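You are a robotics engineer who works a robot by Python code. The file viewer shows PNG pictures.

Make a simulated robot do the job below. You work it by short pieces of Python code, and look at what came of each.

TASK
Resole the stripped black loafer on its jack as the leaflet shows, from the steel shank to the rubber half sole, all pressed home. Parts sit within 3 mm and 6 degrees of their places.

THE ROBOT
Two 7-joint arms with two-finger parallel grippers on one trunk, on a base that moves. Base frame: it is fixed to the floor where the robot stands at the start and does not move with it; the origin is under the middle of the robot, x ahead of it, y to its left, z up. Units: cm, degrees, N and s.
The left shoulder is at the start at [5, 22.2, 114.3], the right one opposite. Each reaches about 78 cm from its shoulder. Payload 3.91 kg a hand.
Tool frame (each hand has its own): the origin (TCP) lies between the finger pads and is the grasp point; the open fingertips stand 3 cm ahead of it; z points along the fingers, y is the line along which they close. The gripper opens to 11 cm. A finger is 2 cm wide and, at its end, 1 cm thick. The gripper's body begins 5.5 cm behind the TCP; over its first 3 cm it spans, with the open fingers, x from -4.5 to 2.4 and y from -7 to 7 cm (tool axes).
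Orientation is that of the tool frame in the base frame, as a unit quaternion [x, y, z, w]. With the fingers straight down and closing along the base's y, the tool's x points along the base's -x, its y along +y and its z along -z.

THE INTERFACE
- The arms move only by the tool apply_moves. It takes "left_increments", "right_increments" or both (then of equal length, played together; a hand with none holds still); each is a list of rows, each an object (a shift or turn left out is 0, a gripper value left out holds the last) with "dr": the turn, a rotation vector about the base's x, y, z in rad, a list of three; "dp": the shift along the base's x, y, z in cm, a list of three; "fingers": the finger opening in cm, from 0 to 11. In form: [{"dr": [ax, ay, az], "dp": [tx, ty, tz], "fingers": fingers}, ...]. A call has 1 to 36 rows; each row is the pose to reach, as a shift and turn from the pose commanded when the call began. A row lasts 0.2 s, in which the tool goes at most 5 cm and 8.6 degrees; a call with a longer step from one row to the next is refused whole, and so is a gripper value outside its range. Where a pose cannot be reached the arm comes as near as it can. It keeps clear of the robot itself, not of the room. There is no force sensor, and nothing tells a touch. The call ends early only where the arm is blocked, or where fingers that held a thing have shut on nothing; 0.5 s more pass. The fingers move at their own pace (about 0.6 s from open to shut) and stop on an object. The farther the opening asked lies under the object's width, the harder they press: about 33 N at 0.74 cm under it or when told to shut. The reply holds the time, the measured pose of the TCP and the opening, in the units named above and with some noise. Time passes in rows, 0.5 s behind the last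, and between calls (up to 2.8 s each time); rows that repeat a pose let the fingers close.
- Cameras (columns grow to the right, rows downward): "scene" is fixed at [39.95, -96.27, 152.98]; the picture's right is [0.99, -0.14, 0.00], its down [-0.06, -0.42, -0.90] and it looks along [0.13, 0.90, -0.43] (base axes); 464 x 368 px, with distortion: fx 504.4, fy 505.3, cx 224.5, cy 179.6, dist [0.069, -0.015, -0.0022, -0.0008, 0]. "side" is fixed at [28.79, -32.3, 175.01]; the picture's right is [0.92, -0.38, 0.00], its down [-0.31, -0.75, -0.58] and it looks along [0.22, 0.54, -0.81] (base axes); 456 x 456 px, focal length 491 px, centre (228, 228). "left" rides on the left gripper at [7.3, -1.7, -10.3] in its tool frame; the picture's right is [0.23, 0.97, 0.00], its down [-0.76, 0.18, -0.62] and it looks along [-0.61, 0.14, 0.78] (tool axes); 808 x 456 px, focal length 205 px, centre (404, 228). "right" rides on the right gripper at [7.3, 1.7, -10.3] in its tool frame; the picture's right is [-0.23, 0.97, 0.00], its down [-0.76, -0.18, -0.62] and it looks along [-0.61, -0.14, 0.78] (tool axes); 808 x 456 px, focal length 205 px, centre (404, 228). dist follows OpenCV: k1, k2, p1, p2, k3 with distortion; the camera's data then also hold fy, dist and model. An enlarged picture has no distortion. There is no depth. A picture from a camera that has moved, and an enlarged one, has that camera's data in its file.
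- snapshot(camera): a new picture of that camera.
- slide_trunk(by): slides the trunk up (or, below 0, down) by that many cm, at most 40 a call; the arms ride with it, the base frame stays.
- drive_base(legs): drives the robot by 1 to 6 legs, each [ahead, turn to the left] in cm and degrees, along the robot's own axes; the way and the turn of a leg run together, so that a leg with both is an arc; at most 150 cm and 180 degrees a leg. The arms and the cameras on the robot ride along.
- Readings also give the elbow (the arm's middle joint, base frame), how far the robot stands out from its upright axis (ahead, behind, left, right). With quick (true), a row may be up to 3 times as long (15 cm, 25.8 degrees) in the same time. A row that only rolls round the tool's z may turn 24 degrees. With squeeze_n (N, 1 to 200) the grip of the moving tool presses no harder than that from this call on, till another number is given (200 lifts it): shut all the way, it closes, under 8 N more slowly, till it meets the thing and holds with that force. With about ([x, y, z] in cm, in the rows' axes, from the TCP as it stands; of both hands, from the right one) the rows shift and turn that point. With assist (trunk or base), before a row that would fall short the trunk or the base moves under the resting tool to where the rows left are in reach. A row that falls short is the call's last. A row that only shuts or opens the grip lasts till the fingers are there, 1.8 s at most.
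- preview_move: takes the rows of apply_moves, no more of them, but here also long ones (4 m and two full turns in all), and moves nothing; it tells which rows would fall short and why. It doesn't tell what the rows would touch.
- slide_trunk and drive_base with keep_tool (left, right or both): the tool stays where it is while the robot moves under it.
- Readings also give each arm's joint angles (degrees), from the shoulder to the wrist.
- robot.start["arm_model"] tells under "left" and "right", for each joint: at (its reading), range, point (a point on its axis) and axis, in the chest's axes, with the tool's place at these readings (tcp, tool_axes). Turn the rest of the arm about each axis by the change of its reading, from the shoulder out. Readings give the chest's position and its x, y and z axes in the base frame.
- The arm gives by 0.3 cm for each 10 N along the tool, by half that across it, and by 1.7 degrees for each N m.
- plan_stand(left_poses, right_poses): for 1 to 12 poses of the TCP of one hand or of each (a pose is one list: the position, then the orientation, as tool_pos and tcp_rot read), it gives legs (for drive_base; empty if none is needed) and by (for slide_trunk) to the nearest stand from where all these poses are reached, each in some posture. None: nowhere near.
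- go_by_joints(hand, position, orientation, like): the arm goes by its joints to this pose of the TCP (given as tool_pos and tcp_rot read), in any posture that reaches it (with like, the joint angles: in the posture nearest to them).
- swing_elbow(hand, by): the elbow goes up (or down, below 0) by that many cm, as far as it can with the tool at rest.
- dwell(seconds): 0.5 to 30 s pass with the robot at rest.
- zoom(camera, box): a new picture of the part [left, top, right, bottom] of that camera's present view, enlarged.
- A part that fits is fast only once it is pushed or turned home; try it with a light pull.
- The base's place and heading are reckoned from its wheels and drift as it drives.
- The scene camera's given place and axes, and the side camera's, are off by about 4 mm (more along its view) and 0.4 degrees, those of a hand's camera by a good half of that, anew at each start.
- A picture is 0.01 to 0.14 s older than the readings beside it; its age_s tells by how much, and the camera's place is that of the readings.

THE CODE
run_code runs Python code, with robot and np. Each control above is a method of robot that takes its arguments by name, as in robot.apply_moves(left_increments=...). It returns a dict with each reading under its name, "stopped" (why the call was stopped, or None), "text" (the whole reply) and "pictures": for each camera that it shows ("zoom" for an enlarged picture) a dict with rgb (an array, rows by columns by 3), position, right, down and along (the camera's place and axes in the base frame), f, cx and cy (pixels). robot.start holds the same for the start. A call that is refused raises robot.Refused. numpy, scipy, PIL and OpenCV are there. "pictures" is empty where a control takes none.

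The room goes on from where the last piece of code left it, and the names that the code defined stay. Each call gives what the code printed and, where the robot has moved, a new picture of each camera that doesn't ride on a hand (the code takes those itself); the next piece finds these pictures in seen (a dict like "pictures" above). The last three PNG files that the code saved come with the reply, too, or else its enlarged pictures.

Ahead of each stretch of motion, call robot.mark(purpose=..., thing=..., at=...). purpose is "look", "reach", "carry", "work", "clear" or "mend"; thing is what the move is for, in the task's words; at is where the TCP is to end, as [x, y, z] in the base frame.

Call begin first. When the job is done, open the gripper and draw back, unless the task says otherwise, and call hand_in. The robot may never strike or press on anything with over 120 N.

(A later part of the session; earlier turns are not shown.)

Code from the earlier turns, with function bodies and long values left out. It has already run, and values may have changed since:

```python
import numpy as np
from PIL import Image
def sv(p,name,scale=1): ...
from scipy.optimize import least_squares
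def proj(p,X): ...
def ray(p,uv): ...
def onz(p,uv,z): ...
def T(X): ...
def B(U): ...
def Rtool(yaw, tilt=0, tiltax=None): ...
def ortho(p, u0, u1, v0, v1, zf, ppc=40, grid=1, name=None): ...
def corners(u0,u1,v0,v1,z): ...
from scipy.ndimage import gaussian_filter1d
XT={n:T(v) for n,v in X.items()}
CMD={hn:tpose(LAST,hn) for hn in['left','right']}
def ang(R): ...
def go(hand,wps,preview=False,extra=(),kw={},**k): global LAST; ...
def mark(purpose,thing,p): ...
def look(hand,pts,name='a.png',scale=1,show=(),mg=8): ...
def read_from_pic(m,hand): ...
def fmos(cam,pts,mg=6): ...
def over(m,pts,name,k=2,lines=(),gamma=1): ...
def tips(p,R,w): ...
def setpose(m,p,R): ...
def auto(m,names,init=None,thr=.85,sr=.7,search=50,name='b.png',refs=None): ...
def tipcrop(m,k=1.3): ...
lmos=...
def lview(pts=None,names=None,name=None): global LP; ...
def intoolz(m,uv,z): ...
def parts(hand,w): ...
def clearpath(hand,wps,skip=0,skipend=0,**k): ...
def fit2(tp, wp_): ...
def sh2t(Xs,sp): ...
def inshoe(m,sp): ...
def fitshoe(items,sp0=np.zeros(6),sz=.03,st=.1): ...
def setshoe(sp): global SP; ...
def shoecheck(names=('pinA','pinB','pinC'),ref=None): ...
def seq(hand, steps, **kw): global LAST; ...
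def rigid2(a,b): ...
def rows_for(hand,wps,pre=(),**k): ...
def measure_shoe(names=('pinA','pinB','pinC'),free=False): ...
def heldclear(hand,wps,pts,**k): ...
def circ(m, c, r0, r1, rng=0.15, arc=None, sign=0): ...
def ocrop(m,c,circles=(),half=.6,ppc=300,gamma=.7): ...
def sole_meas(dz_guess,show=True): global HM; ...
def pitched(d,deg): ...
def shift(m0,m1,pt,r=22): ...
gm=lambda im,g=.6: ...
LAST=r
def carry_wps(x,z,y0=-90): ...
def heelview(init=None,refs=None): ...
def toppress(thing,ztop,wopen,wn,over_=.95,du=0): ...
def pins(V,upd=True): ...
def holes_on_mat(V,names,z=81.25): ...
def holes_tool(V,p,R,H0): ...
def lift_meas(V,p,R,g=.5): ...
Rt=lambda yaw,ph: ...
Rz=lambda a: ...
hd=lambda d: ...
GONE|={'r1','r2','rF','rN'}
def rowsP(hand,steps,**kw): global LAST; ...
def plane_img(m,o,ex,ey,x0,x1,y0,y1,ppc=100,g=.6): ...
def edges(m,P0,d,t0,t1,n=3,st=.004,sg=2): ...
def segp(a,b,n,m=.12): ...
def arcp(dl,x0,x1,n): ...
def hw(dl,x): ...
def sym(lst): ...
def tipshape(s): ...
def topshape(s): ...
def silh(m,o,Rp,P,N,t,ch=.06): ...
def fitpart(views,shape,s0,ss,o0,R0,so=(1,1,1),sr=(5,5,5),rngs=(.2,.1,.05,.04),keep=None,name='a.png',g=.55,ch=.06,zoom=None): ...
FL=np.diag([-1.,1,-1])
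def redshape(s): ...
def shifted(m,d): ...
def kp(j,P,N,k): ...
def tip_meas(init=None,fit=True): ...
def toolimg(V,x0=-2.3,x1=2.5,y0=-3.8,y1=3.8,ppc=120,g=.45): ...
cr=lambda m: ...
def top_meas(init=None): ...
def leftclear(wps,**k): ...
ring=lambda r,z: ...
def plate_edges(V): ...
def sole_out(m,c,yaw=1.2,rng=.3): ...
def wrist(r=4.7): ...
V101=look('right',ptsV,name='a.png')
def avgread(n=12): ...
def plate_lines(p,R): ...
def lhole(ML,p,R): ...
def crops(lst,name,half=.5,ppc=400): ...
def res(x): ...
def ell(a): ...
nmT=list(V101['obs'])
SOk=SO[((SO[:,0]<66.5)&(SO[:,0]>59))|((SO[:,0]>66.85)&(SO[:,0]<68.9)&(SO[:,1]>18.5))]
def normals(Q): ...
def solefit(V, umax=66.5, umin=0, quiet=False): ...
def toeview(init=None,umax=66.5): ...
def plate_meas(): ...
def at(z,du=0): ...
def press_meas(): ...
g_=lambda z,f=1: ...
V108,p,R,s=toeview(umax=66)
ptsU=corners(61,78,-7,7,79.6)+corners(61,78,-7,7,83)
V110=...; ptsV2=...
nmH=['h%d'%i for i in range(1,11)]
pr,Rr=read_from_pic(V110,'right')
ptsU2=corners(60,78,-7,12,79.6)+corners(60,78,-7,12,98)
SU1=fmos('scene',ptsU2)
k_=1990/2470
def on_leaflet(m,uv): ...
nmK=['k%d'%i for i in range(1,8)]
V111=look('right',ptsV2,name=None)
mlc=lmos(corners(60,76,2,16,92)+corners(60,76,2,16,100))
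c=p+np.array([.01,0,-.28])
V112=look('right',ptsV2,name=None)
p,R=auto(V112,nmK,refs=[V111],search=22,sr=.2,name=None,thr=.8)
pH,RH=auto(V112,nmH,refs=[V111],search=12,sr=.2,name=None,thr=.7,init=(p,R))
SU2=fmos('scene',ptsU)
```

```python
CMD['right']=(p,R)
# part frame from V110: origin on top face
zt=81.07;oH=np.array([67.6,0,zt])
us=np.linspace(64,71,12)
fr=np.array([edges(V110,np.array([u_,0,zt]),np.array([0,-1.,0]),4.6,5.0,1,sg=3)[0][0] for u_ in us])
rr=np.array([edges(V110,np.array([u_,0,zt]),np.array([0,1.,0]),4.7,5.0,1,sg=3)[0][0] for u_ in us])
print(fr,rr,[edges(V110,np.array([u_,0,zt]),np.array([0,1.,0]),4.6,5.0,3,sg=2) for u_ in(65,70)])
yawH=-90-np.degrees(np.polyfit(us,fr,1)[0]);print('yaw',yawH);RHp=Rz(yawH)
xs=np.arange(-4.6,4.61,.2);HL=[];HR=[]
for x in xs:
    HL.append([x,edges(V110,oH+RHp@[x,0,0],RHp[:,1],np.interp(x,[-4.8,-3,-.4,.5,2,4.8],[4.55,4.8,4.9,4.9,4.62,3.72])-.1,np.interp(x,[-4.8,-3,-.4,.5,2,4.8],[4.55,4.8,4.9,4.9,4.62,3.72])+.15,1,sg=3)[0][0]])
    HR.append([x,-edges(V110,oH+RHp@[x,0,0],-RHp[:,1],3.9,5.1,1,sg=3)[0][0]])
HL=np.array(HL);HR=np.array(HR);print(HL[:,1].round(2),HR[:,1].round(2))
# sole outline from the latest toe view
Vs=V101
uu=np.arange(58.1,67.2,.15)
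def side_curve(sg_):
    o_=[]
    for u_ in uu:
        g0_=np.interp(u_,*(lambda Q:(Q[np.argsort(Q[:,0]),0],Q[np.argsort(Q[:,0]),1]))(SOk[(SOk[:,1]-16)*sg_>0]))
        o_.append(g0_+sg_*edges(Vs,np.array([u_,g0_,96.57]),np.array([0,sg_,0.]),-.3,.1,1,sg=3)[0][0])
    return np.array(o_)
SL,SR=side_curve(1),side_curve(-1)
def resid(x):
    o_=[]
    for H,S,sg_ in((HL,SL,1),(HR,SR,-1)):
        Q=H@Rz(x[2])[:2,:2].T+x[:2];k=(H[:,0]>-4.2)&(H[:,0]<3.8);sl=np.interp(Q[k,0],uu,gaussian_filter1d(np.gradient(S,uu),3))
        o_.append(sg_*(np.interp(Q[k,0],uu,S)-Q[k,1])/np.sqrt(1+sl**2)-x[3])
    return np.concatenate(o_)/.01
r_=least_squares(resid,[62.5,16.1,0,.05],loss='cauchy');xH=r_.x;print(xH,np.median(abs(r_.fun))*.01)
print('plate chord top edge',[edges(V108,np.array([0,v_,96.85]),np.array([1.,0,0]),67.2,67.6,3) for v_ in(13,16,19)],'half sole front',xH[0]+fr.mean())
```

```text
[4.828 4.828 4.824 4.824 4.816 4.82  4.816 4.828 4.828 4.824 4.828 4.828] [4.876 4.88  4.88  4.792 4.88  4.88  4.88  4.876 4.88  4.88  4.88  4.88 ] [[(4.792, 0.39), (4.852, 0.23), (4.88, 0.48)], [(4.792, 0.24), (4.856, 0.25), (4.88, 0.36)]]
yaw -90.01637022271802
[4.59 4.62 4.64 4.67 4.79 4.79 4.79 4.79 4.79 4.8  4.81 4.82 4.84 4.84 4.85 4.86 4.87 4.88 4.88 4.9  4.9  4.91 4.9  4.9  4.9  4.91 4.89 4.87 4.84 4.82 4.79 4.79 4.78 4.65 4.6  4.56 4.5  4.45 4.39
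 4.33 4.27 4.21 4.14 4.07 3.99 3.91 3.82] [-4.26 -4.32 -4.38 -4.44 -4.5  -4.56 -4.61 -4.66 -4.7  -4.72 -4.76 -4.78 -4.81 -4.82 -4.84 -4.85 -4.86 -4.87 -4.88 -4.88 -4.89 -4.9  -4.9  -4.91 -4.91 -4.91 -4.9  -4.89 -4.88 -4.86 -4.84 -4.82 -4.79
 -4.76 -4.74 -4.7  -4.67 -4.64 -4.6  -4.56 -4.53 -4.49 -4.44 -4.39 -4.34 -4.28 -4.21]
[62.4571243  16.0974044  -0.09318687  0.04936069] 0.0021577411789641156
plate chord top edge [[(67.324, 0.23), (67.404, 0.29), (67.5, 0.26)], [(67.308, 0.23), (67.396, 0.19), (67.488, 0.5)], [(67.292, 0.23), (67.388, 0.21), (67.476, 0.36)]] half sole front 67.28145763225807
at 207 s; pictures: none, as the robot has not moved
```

```python
oT=RH.T@(oH-pH);RTq=RH.T@RHp;print(oT,RTq)
RU=Rz(xH[2])@RTq.T;pU=np.array([xH[0],xH[1],96.82])-RU@oT;print(pU,ang(RU))
HO=np.vstack([HL,[[4.83,y] for y in np.linspace(3.7,-4.1,9)],HR[::-1],[[-4.85,y] for y in np.linspace(-4.15,4.55,9)]])
ptsH=oT+np.c_[np.vstack([HO,HO]),np.r_[np.zeros(len(HO)),np.full(len(HO),-.3)]]@RTq.T
wpsH=[(np.array([66.6,-.6,91.5]),Rtool(-84),None),(np.array([64.5,3.5,102.3]),Rtool(-50),None),(np.array([pU[0]-.05,pU[1]-.1,101.2]),RU,None)]
kw_=dict(v=3.4,w=7,pre=(.3,1.0))
out=clearpath('right',wpsH,**kw_);hc=heldclear('right',wpsH,ptsH,**kw_);leftclear(wpsH,**kw_)
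r=go('right',wpsH,preview=True,**kw_)
if 'every row' in r['text'] and min(out.values())>1.9 and min(hc)>1.2:
    mark('carry','rubber half sole',np.array([pU[0],pU[1],99.6]))
    go('right',wpsH,**kw_)
    GONE|={'t3','t4','uNB','uNF','uFB','uFF','eH','eN','eF'}
    ptsV=corners(48,72,9,23,96.5)+corners(44,74,-8,32,80)
    V113=look('right',ptsV,name=None)
    sv(dict(rgb=gm(V113['rgb'],.7)),'a.png',1990/max(V113['rgb'].shape))
```

```text
[0.3228055  0.01522118 2.58971714] [[-0.99999215  0.00106148  0.00381709]
 [ 0.00109847  0.99995235  0.00970018]
 [-0.00380661  0.00970429 -0.99994567]]
[62.78970196 16.05616896 99.40819661] [-0.16  0.22  0.56]
{'body': 8.77, 'blk': 10.26, 'cam': 2.3, 'carr': 8.55, 'wrist': 7.24} fingers [10.4 10.4 10.5 10.7 11.  10.9  9.5  8.   6.4  4.9  3.4  2.1  1.9  1.8  1.6  1.5  1.4  1.2  1.2]
held [9.3 8.8 8.4 7.4 6.7 6.3 5.2 3.9 2.5 1.9 2.3 2.2 2.1 1.9 1.8 1.7 1.5 1.4 1.4] umax 72.5
left [30.8 30.6 30.5 29.4 27.7 25.9 24.2 22.8 21.6 20.4 19.2 17.9 16.9 16.  15.2 14.6 13.6 12.8 12.6]
19 every row is in reach
t 210.7 read [ 62.36  16.17 101.69] [ 0.08 -0.05  0.34] cmd [ 62.74  15.96 101.2 ] [-0.16  0.22  0.56] w 9.69 q [  99.   -2.  -92.   59.  -81.   93. -118.] elbow [ 47.  -8. 119.] chest 114.38  
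(1665, 2452, 3)
at 211 s; pictures: scene, side, a.png
```

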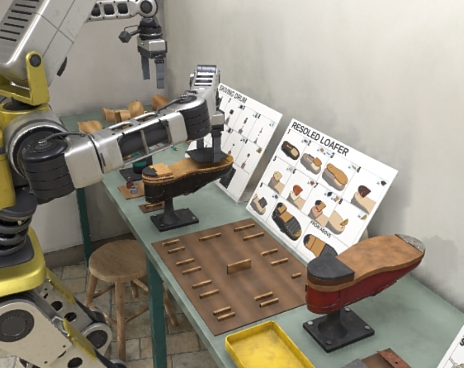

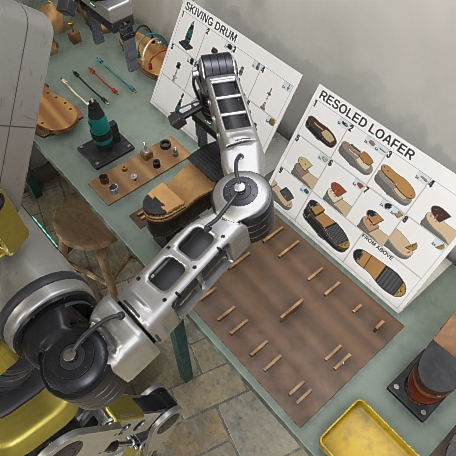

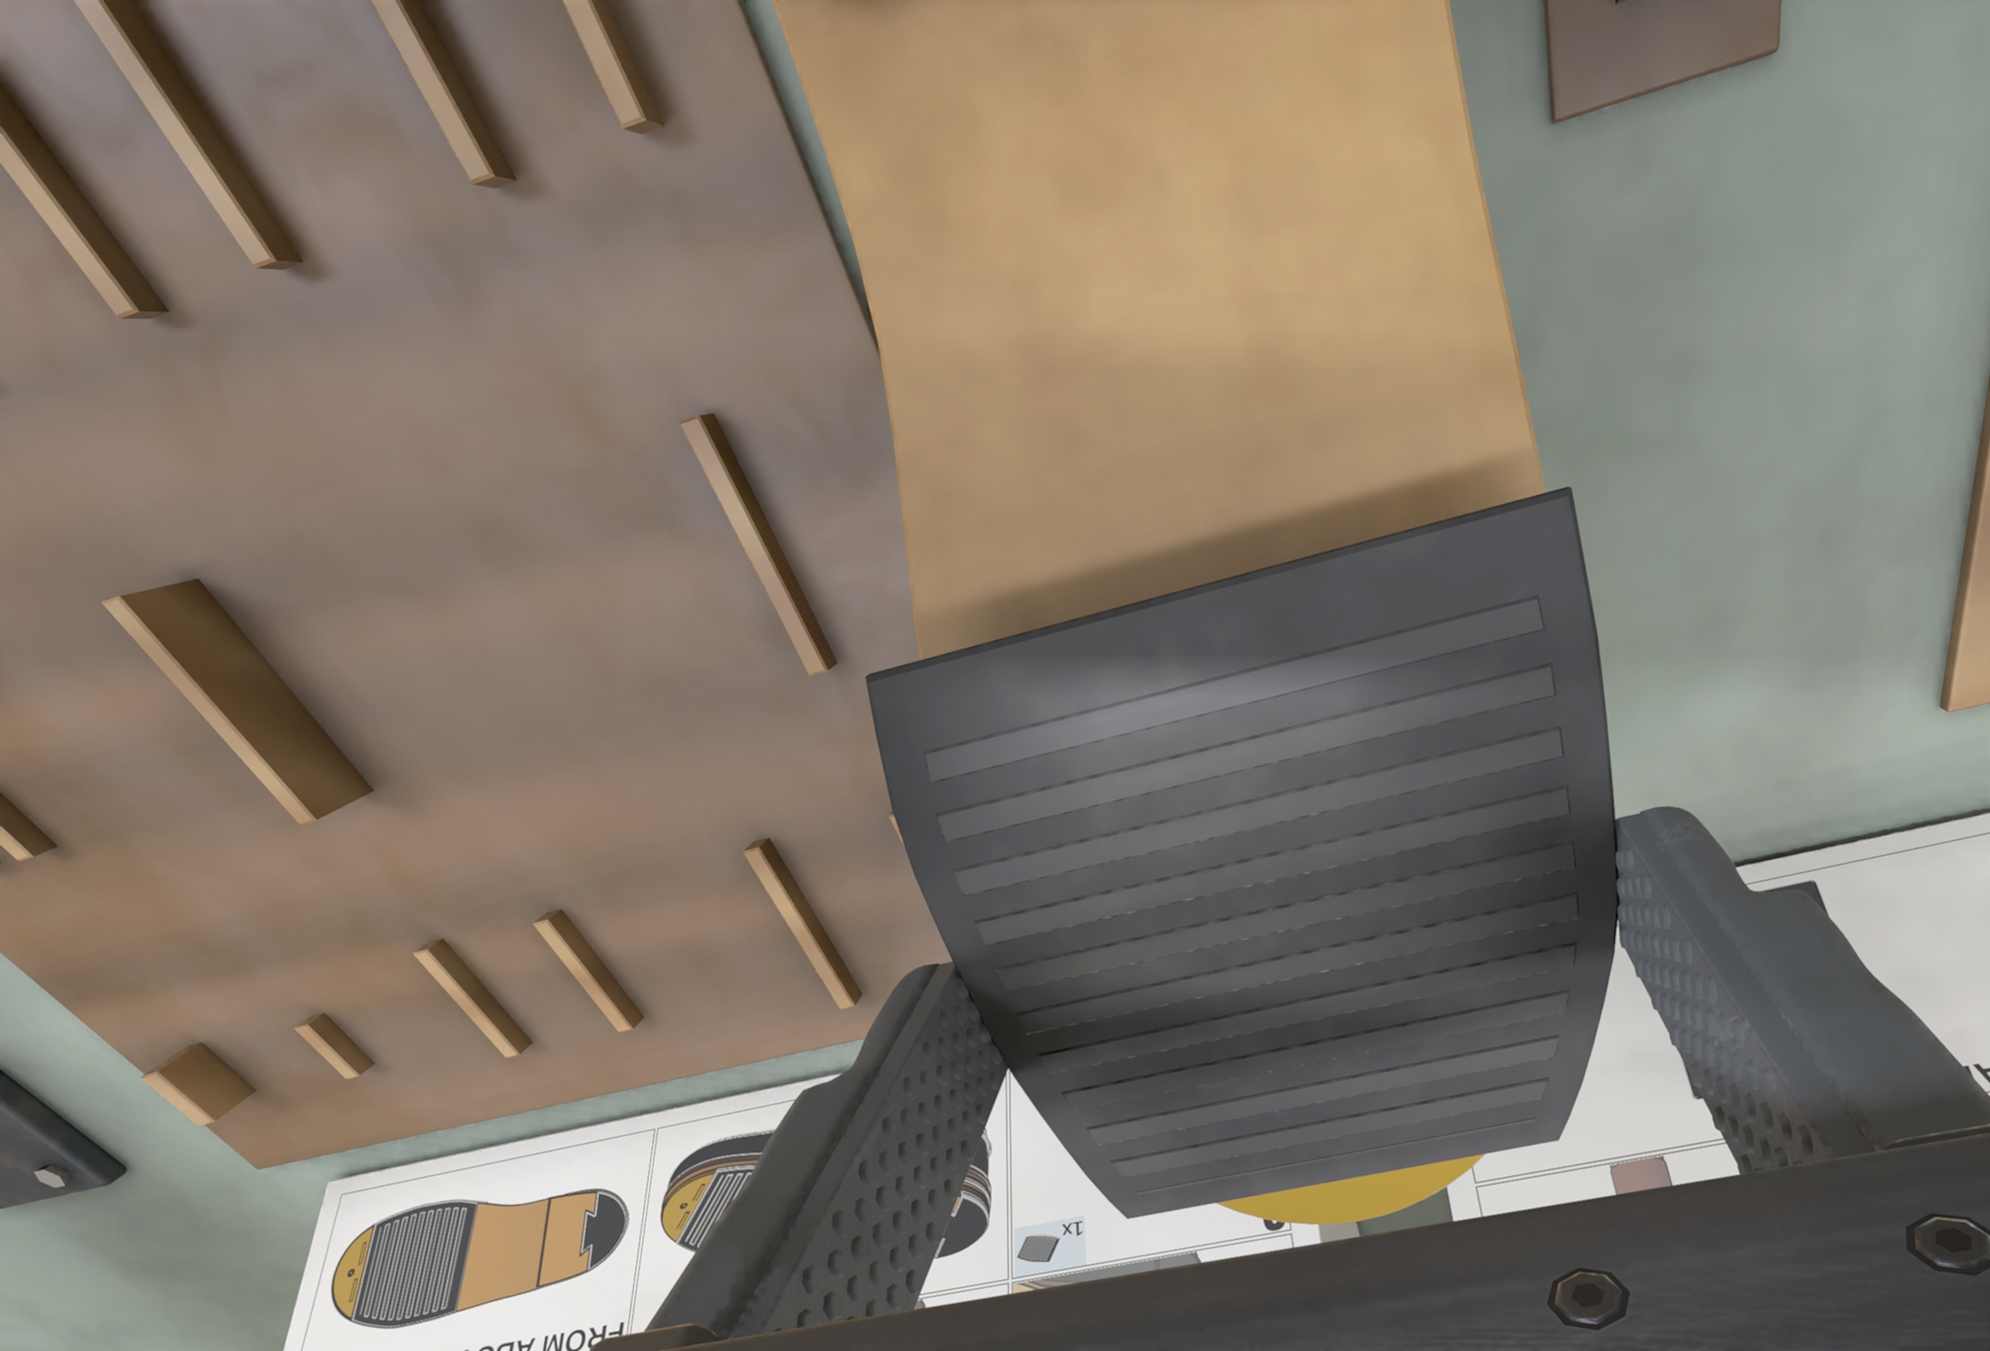

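```python
nmT2=[n for n in nmT if n not in ('t3','t4','t11','t12')]
def half_pose(V,init=None):
    # tool pose in the half sole's pick-up frame -> part pose in tool
    import io,contextlib
    keep=(V['C'].copy(),V['R'].copy(),V.get('obs'))
    with contextlib.redirect_stdout(io.StringIO()) as f_: out=auto(V,nmH,refs=[V112r],search=14,sr=3,name=None,thr=.6,init=init or (pH,RH))
    print(f_.getvalue().split('\n')[0]);V['C'],V['R'],V['obs']=keep
    return out[1].T@(oH-out[0]),out[1].T@RHp
V112r=dict(V112);setpose(V112r,pH,RH);V112r['obs']={n:proj(V112r,B(XT[n])) for n in nmH}
p,R=auto(V113,nmT2,refs=[V101],search=40,sr=.15,name=None,init=(CMD['right'][0],read_from_pic(V113,'right')[1]))
o2,R2=half_pose(V113);print(o2,ang(R@R2@FL),'part',p+R@o2)
def half_lines(o,Rp): return [o+np.c_[np.vstack([HO,HO[:1]]),np.zeros(len(HO)+1)]@Rp.T]
pts3=corners(55,72,10,22,95.5)+corners(55,72,10,22,99)
MLa=lmos(pts3);Sa=fmos('scene',pts3);SDa=fmos('side',pts3)
ln=half_lines(p+R@o2,R@R2)
over(MLa,[],'a.png',1.6,lines=ln,gamma=.6);over(Sa,[],'b.png',3,lines=ln,gamma=.6);over(SDa,[],'c.png',2.5,lines=ln,gamma=.6)
print('plate tip',[[edges(V,np.array([68.56,15.76,96.85]),Rz(a)[:,0],1.4,2.1,1)[0][0] for a in(-30,0,30)] for V in(V108,V113)])
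```

```text
{'t1': [-0.1, -0.6], 't2': [0.2, 0.7], 't5': [0.1, -0.4], 't6': [-0.3, 0.2], 't7': [0.4, -0.4], 't8': [-0.0, 0.3], 't9': [-0.3, 0.1], 't10': [-0.3, -0.9], 't13': [0.9, 1.8], 't14': [-0.2, 0.2]}
PnP [ 62.733  16.003 101.336] [-0.23 -0.01  0.38] tip [62.734 16.023 98.336] | read [ 62.38  16.15 101.92] [ 0.08 -0.07  0.24] | diff [ 0.36 -0.15 -0.59] | vs cmd [-0.01  0.05  0.14]
{'h1': [0.0, -0.7], 'h3': [5.3, -0.1], 'h4': [0.5, -0.1], 'h5': [-0.2, 0.1], 'h6': [-0.9, 0.3], 'h7': [-1.9, -0.1], 'h8': [-0.0, -0.1], 'h9': [1.1, 0.7], 'h10': [-0.4, 0.0]}
[0.3239304  0.01435166 2.58954733] [-0.02 -0.03  0.15] part [62.40993625 16.03549149 98.74675768]
plate tip [[1.712, 1.58, 1.704], [1.748, 1.624, 1.74]]
at 211 s; pictures: a.png, b.png, c.png
```

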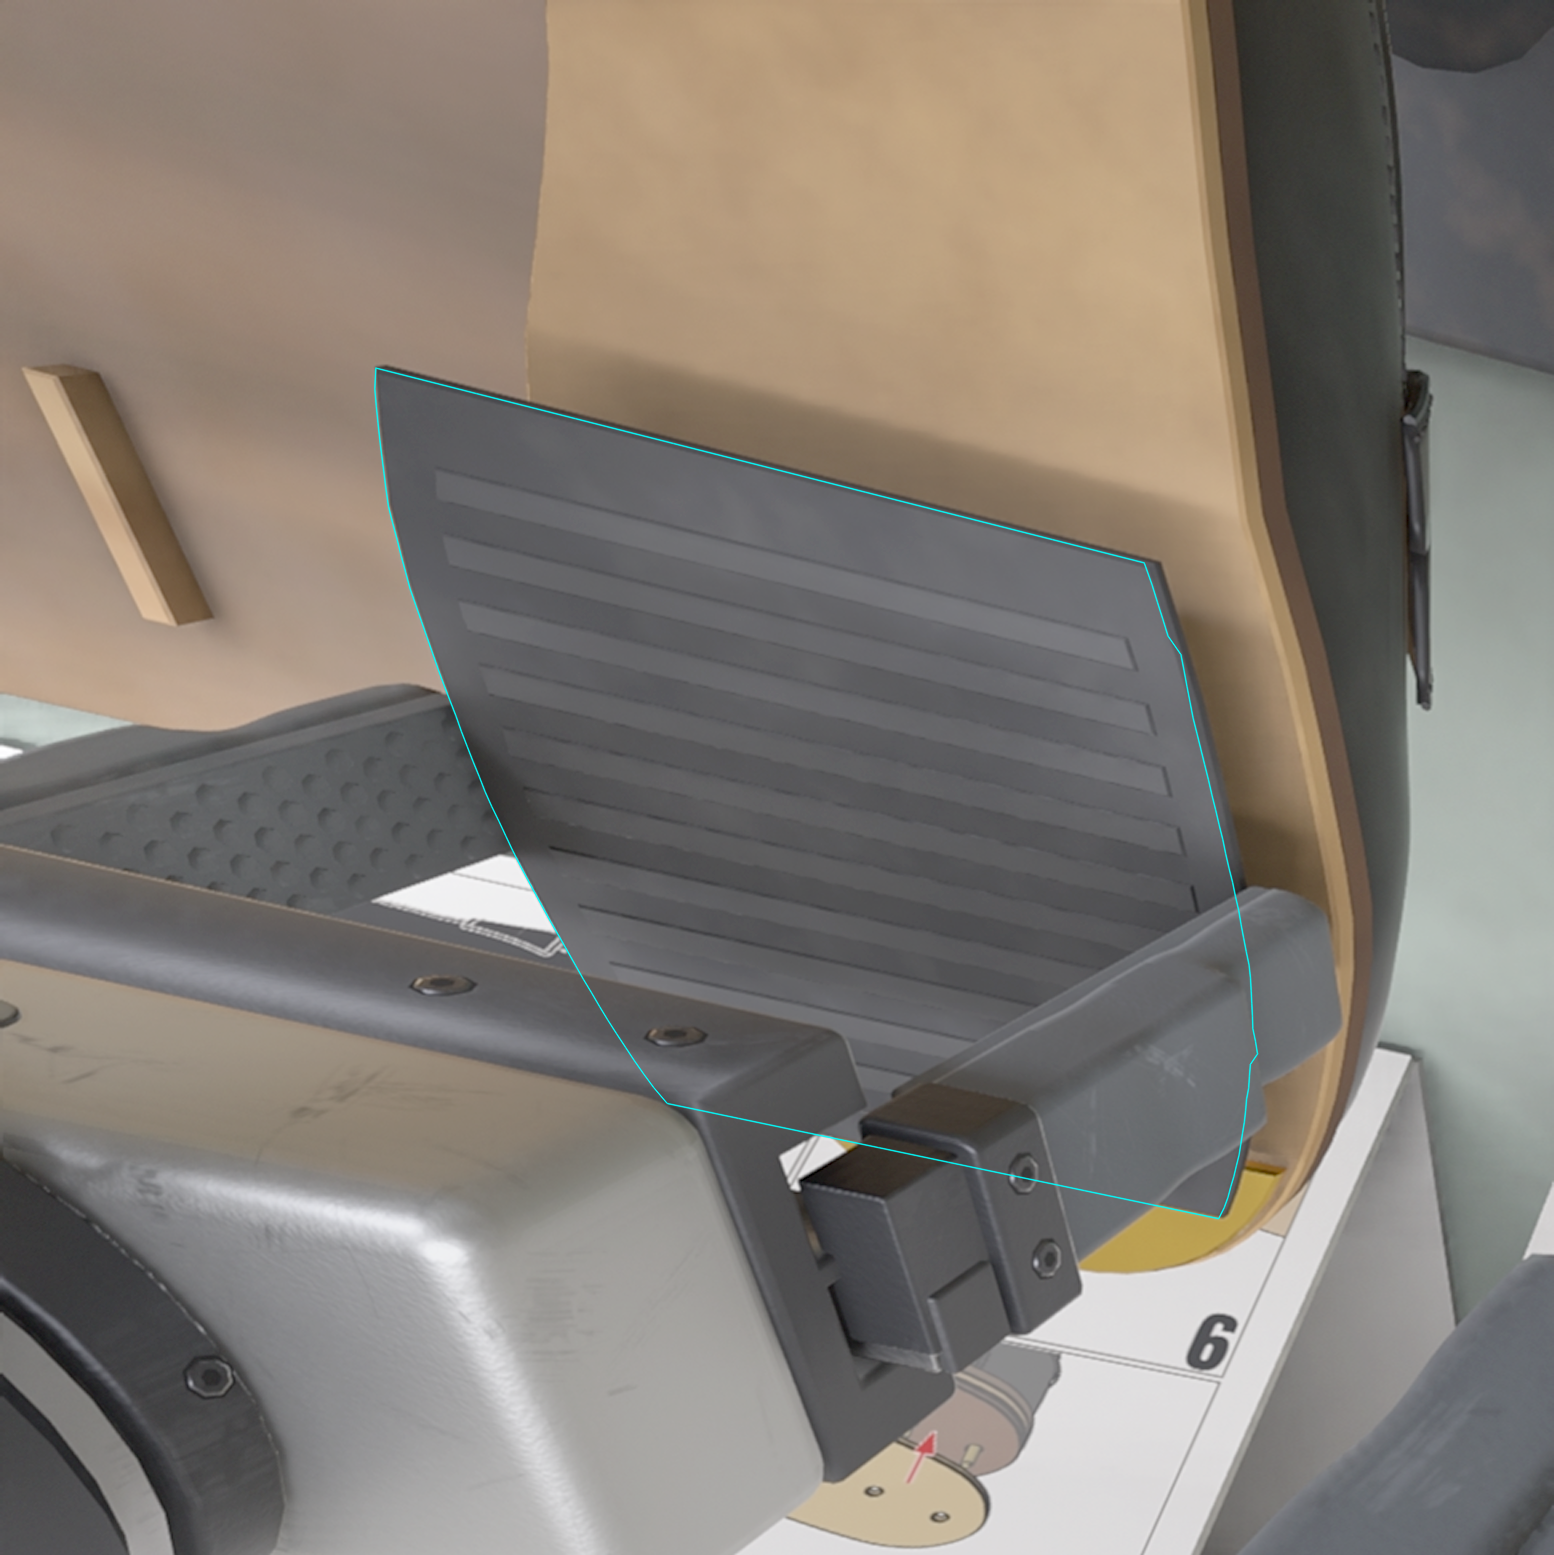

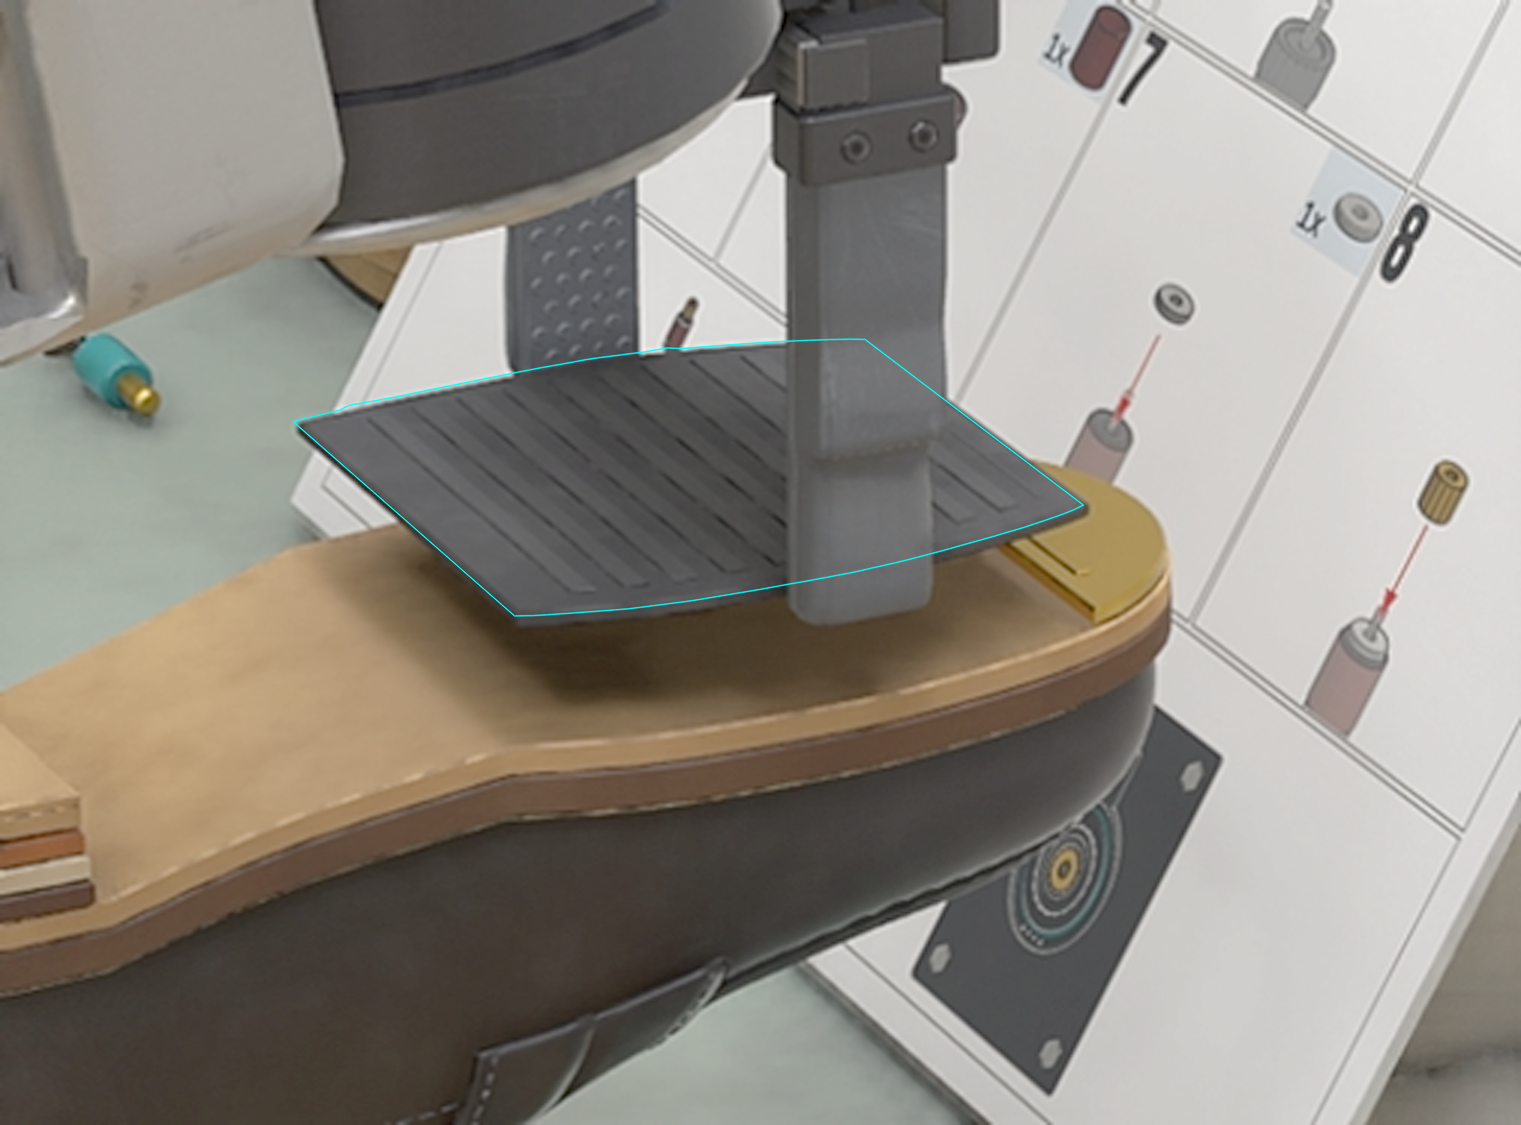

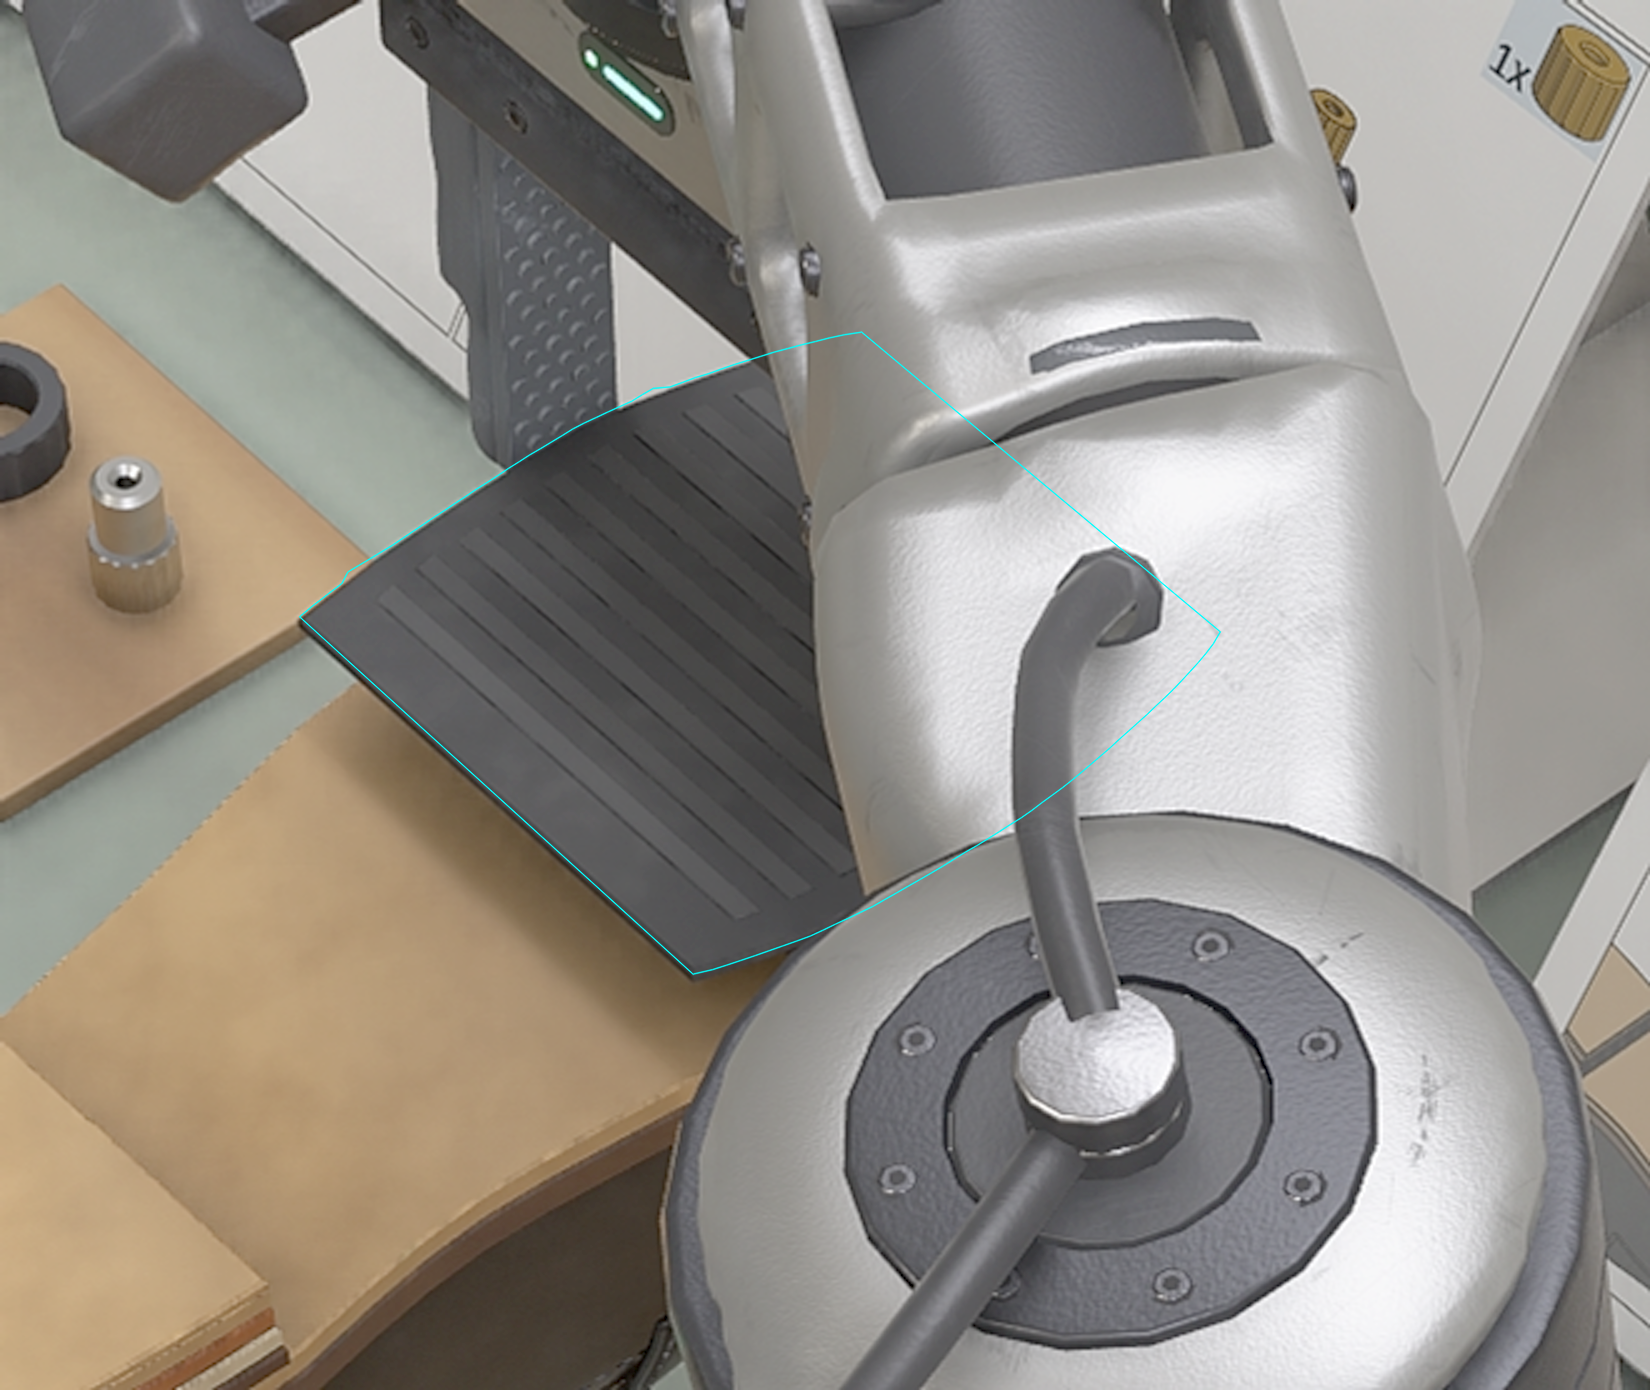

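```python
CMD['right']=(p,R)
for n in nmT2: V113['obs'][n]=proj(V113,B(XT[n]))
k_=1990/2452
for n,(uv,z) in dict(y1=((632,125),80.8),y2=((485,178),80.8),y3=((268,262),80.8),y4=((1553,122),79.85),y5=((1778,50),79.85),y6=((756,847),80.8),y7=((846,1005),80.8),y8=((130,313),80.8)).items():
    uv=np.array(uv)/k_;XT[n]=T(onz(V113,uv,z));V113['obs'][n]=uv
nmY=list(V113['obs'])
tg=p+np.array([.04,.06,0]);tg[2]=99.7
go('right',[(tg,R,None)],v=1.0)
def foreview(init=None):
    V=look('right',ptsV,name=None);p,R=auto(V,nmY,refs=[V113],search=40,sr=.3,name=None,init=init)
    print('plate tip',[edges(V,np.array([68.56,15.76,96.85]),Rz(a)[:,0],1.4,2.1,1)[0][0] for a in(-30,0,30)]);return V,p,R
V114,p,R=foreview()
o2,R2=half_pose(V114);print(o2,ang(R@R2@FL),'part',p+R@o2)
MLb=lmos(pts3);Sb=fmos('scene',pts3);ln=half_lines(p+R@o2,R@R2)
over(MLb,[],'a.png',1.6,lines=ln,gamma=.6);over(Sb,[],'b.png',3.5,gamma=.6)
Image.fromarray(gm(ortho(V114,56,71,9.5,22.5,96.85,ppc=100,grid=1),.6)).save('c.png')
```

```text
t 211.8 read [ 62.43  16.22 100.03] [-0.04 -0.07  0.45] cmd [62.77 16.06 99.7 ] [-0.23 -0.01  0.38] w 9.69 q [  98.   -2.  -92.   59.  -82.   91. -118.] elbow [ 47.  -8. 118.] chest 114.38  
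(1735, 2617, 3)
{'t1': [-0.2, 0.1], 't2': [0.0, -0.0], 't5': [0.1, -0.0], 't6': [0.2, -0.2], 't7': [-0.2, 0.1], 't8': [0.2, -0.2], 't9': [-0.1, 0.1], 't10': [0.2, -0.2], 't13': [-0.2, 0.3], 't14': [0.0, 0.0], 'y1': [0.1, -0.0], 'y2': [-0.1, 0.0], 'y3': [-0.1, 0.1], 'y4': [-0.1, -0.0], 'y5': [0.2, -0.1], 'y6': [0.1, 0.1], 'y7': [0.0, -0.1], 'y8': [0.0, -0.0]}
PnP [62.789 16.07  99.804] [-0.11 -0.03  0.44] tip [62.791 16.093 96.804] | read [ 62.35  16.17 100.3 ] [-0.11 -0.05  0.32] | diff [ 0.43 -0.1  -0.49] | vs cmd [0.02 0.01 0.1 ]
plate tip [1.848, 1.568, 1.432]
{'h1': [-0.1, -1.0], 'h2': [0.3, 0.5], 'h3': [5.1, -0.3], 'h4': [0.5, -0.2], 'h5': [-0.2, -0.1], 'h6': [-3.1, 0.7], 'h7': [-2.3, -0.1], 'h8': [0.1, -0.1], 'h9': [1.2, 0.6], 'h10': [-0.3, 0.1]}
[0.31929057 0.01528192 2.59636795] [ 0.12 -0.09  0.24] part [62.47156367 16.10581584 97.20752495]
at 212 s; pictures: scene, side, a.png, b.png, c.png
```

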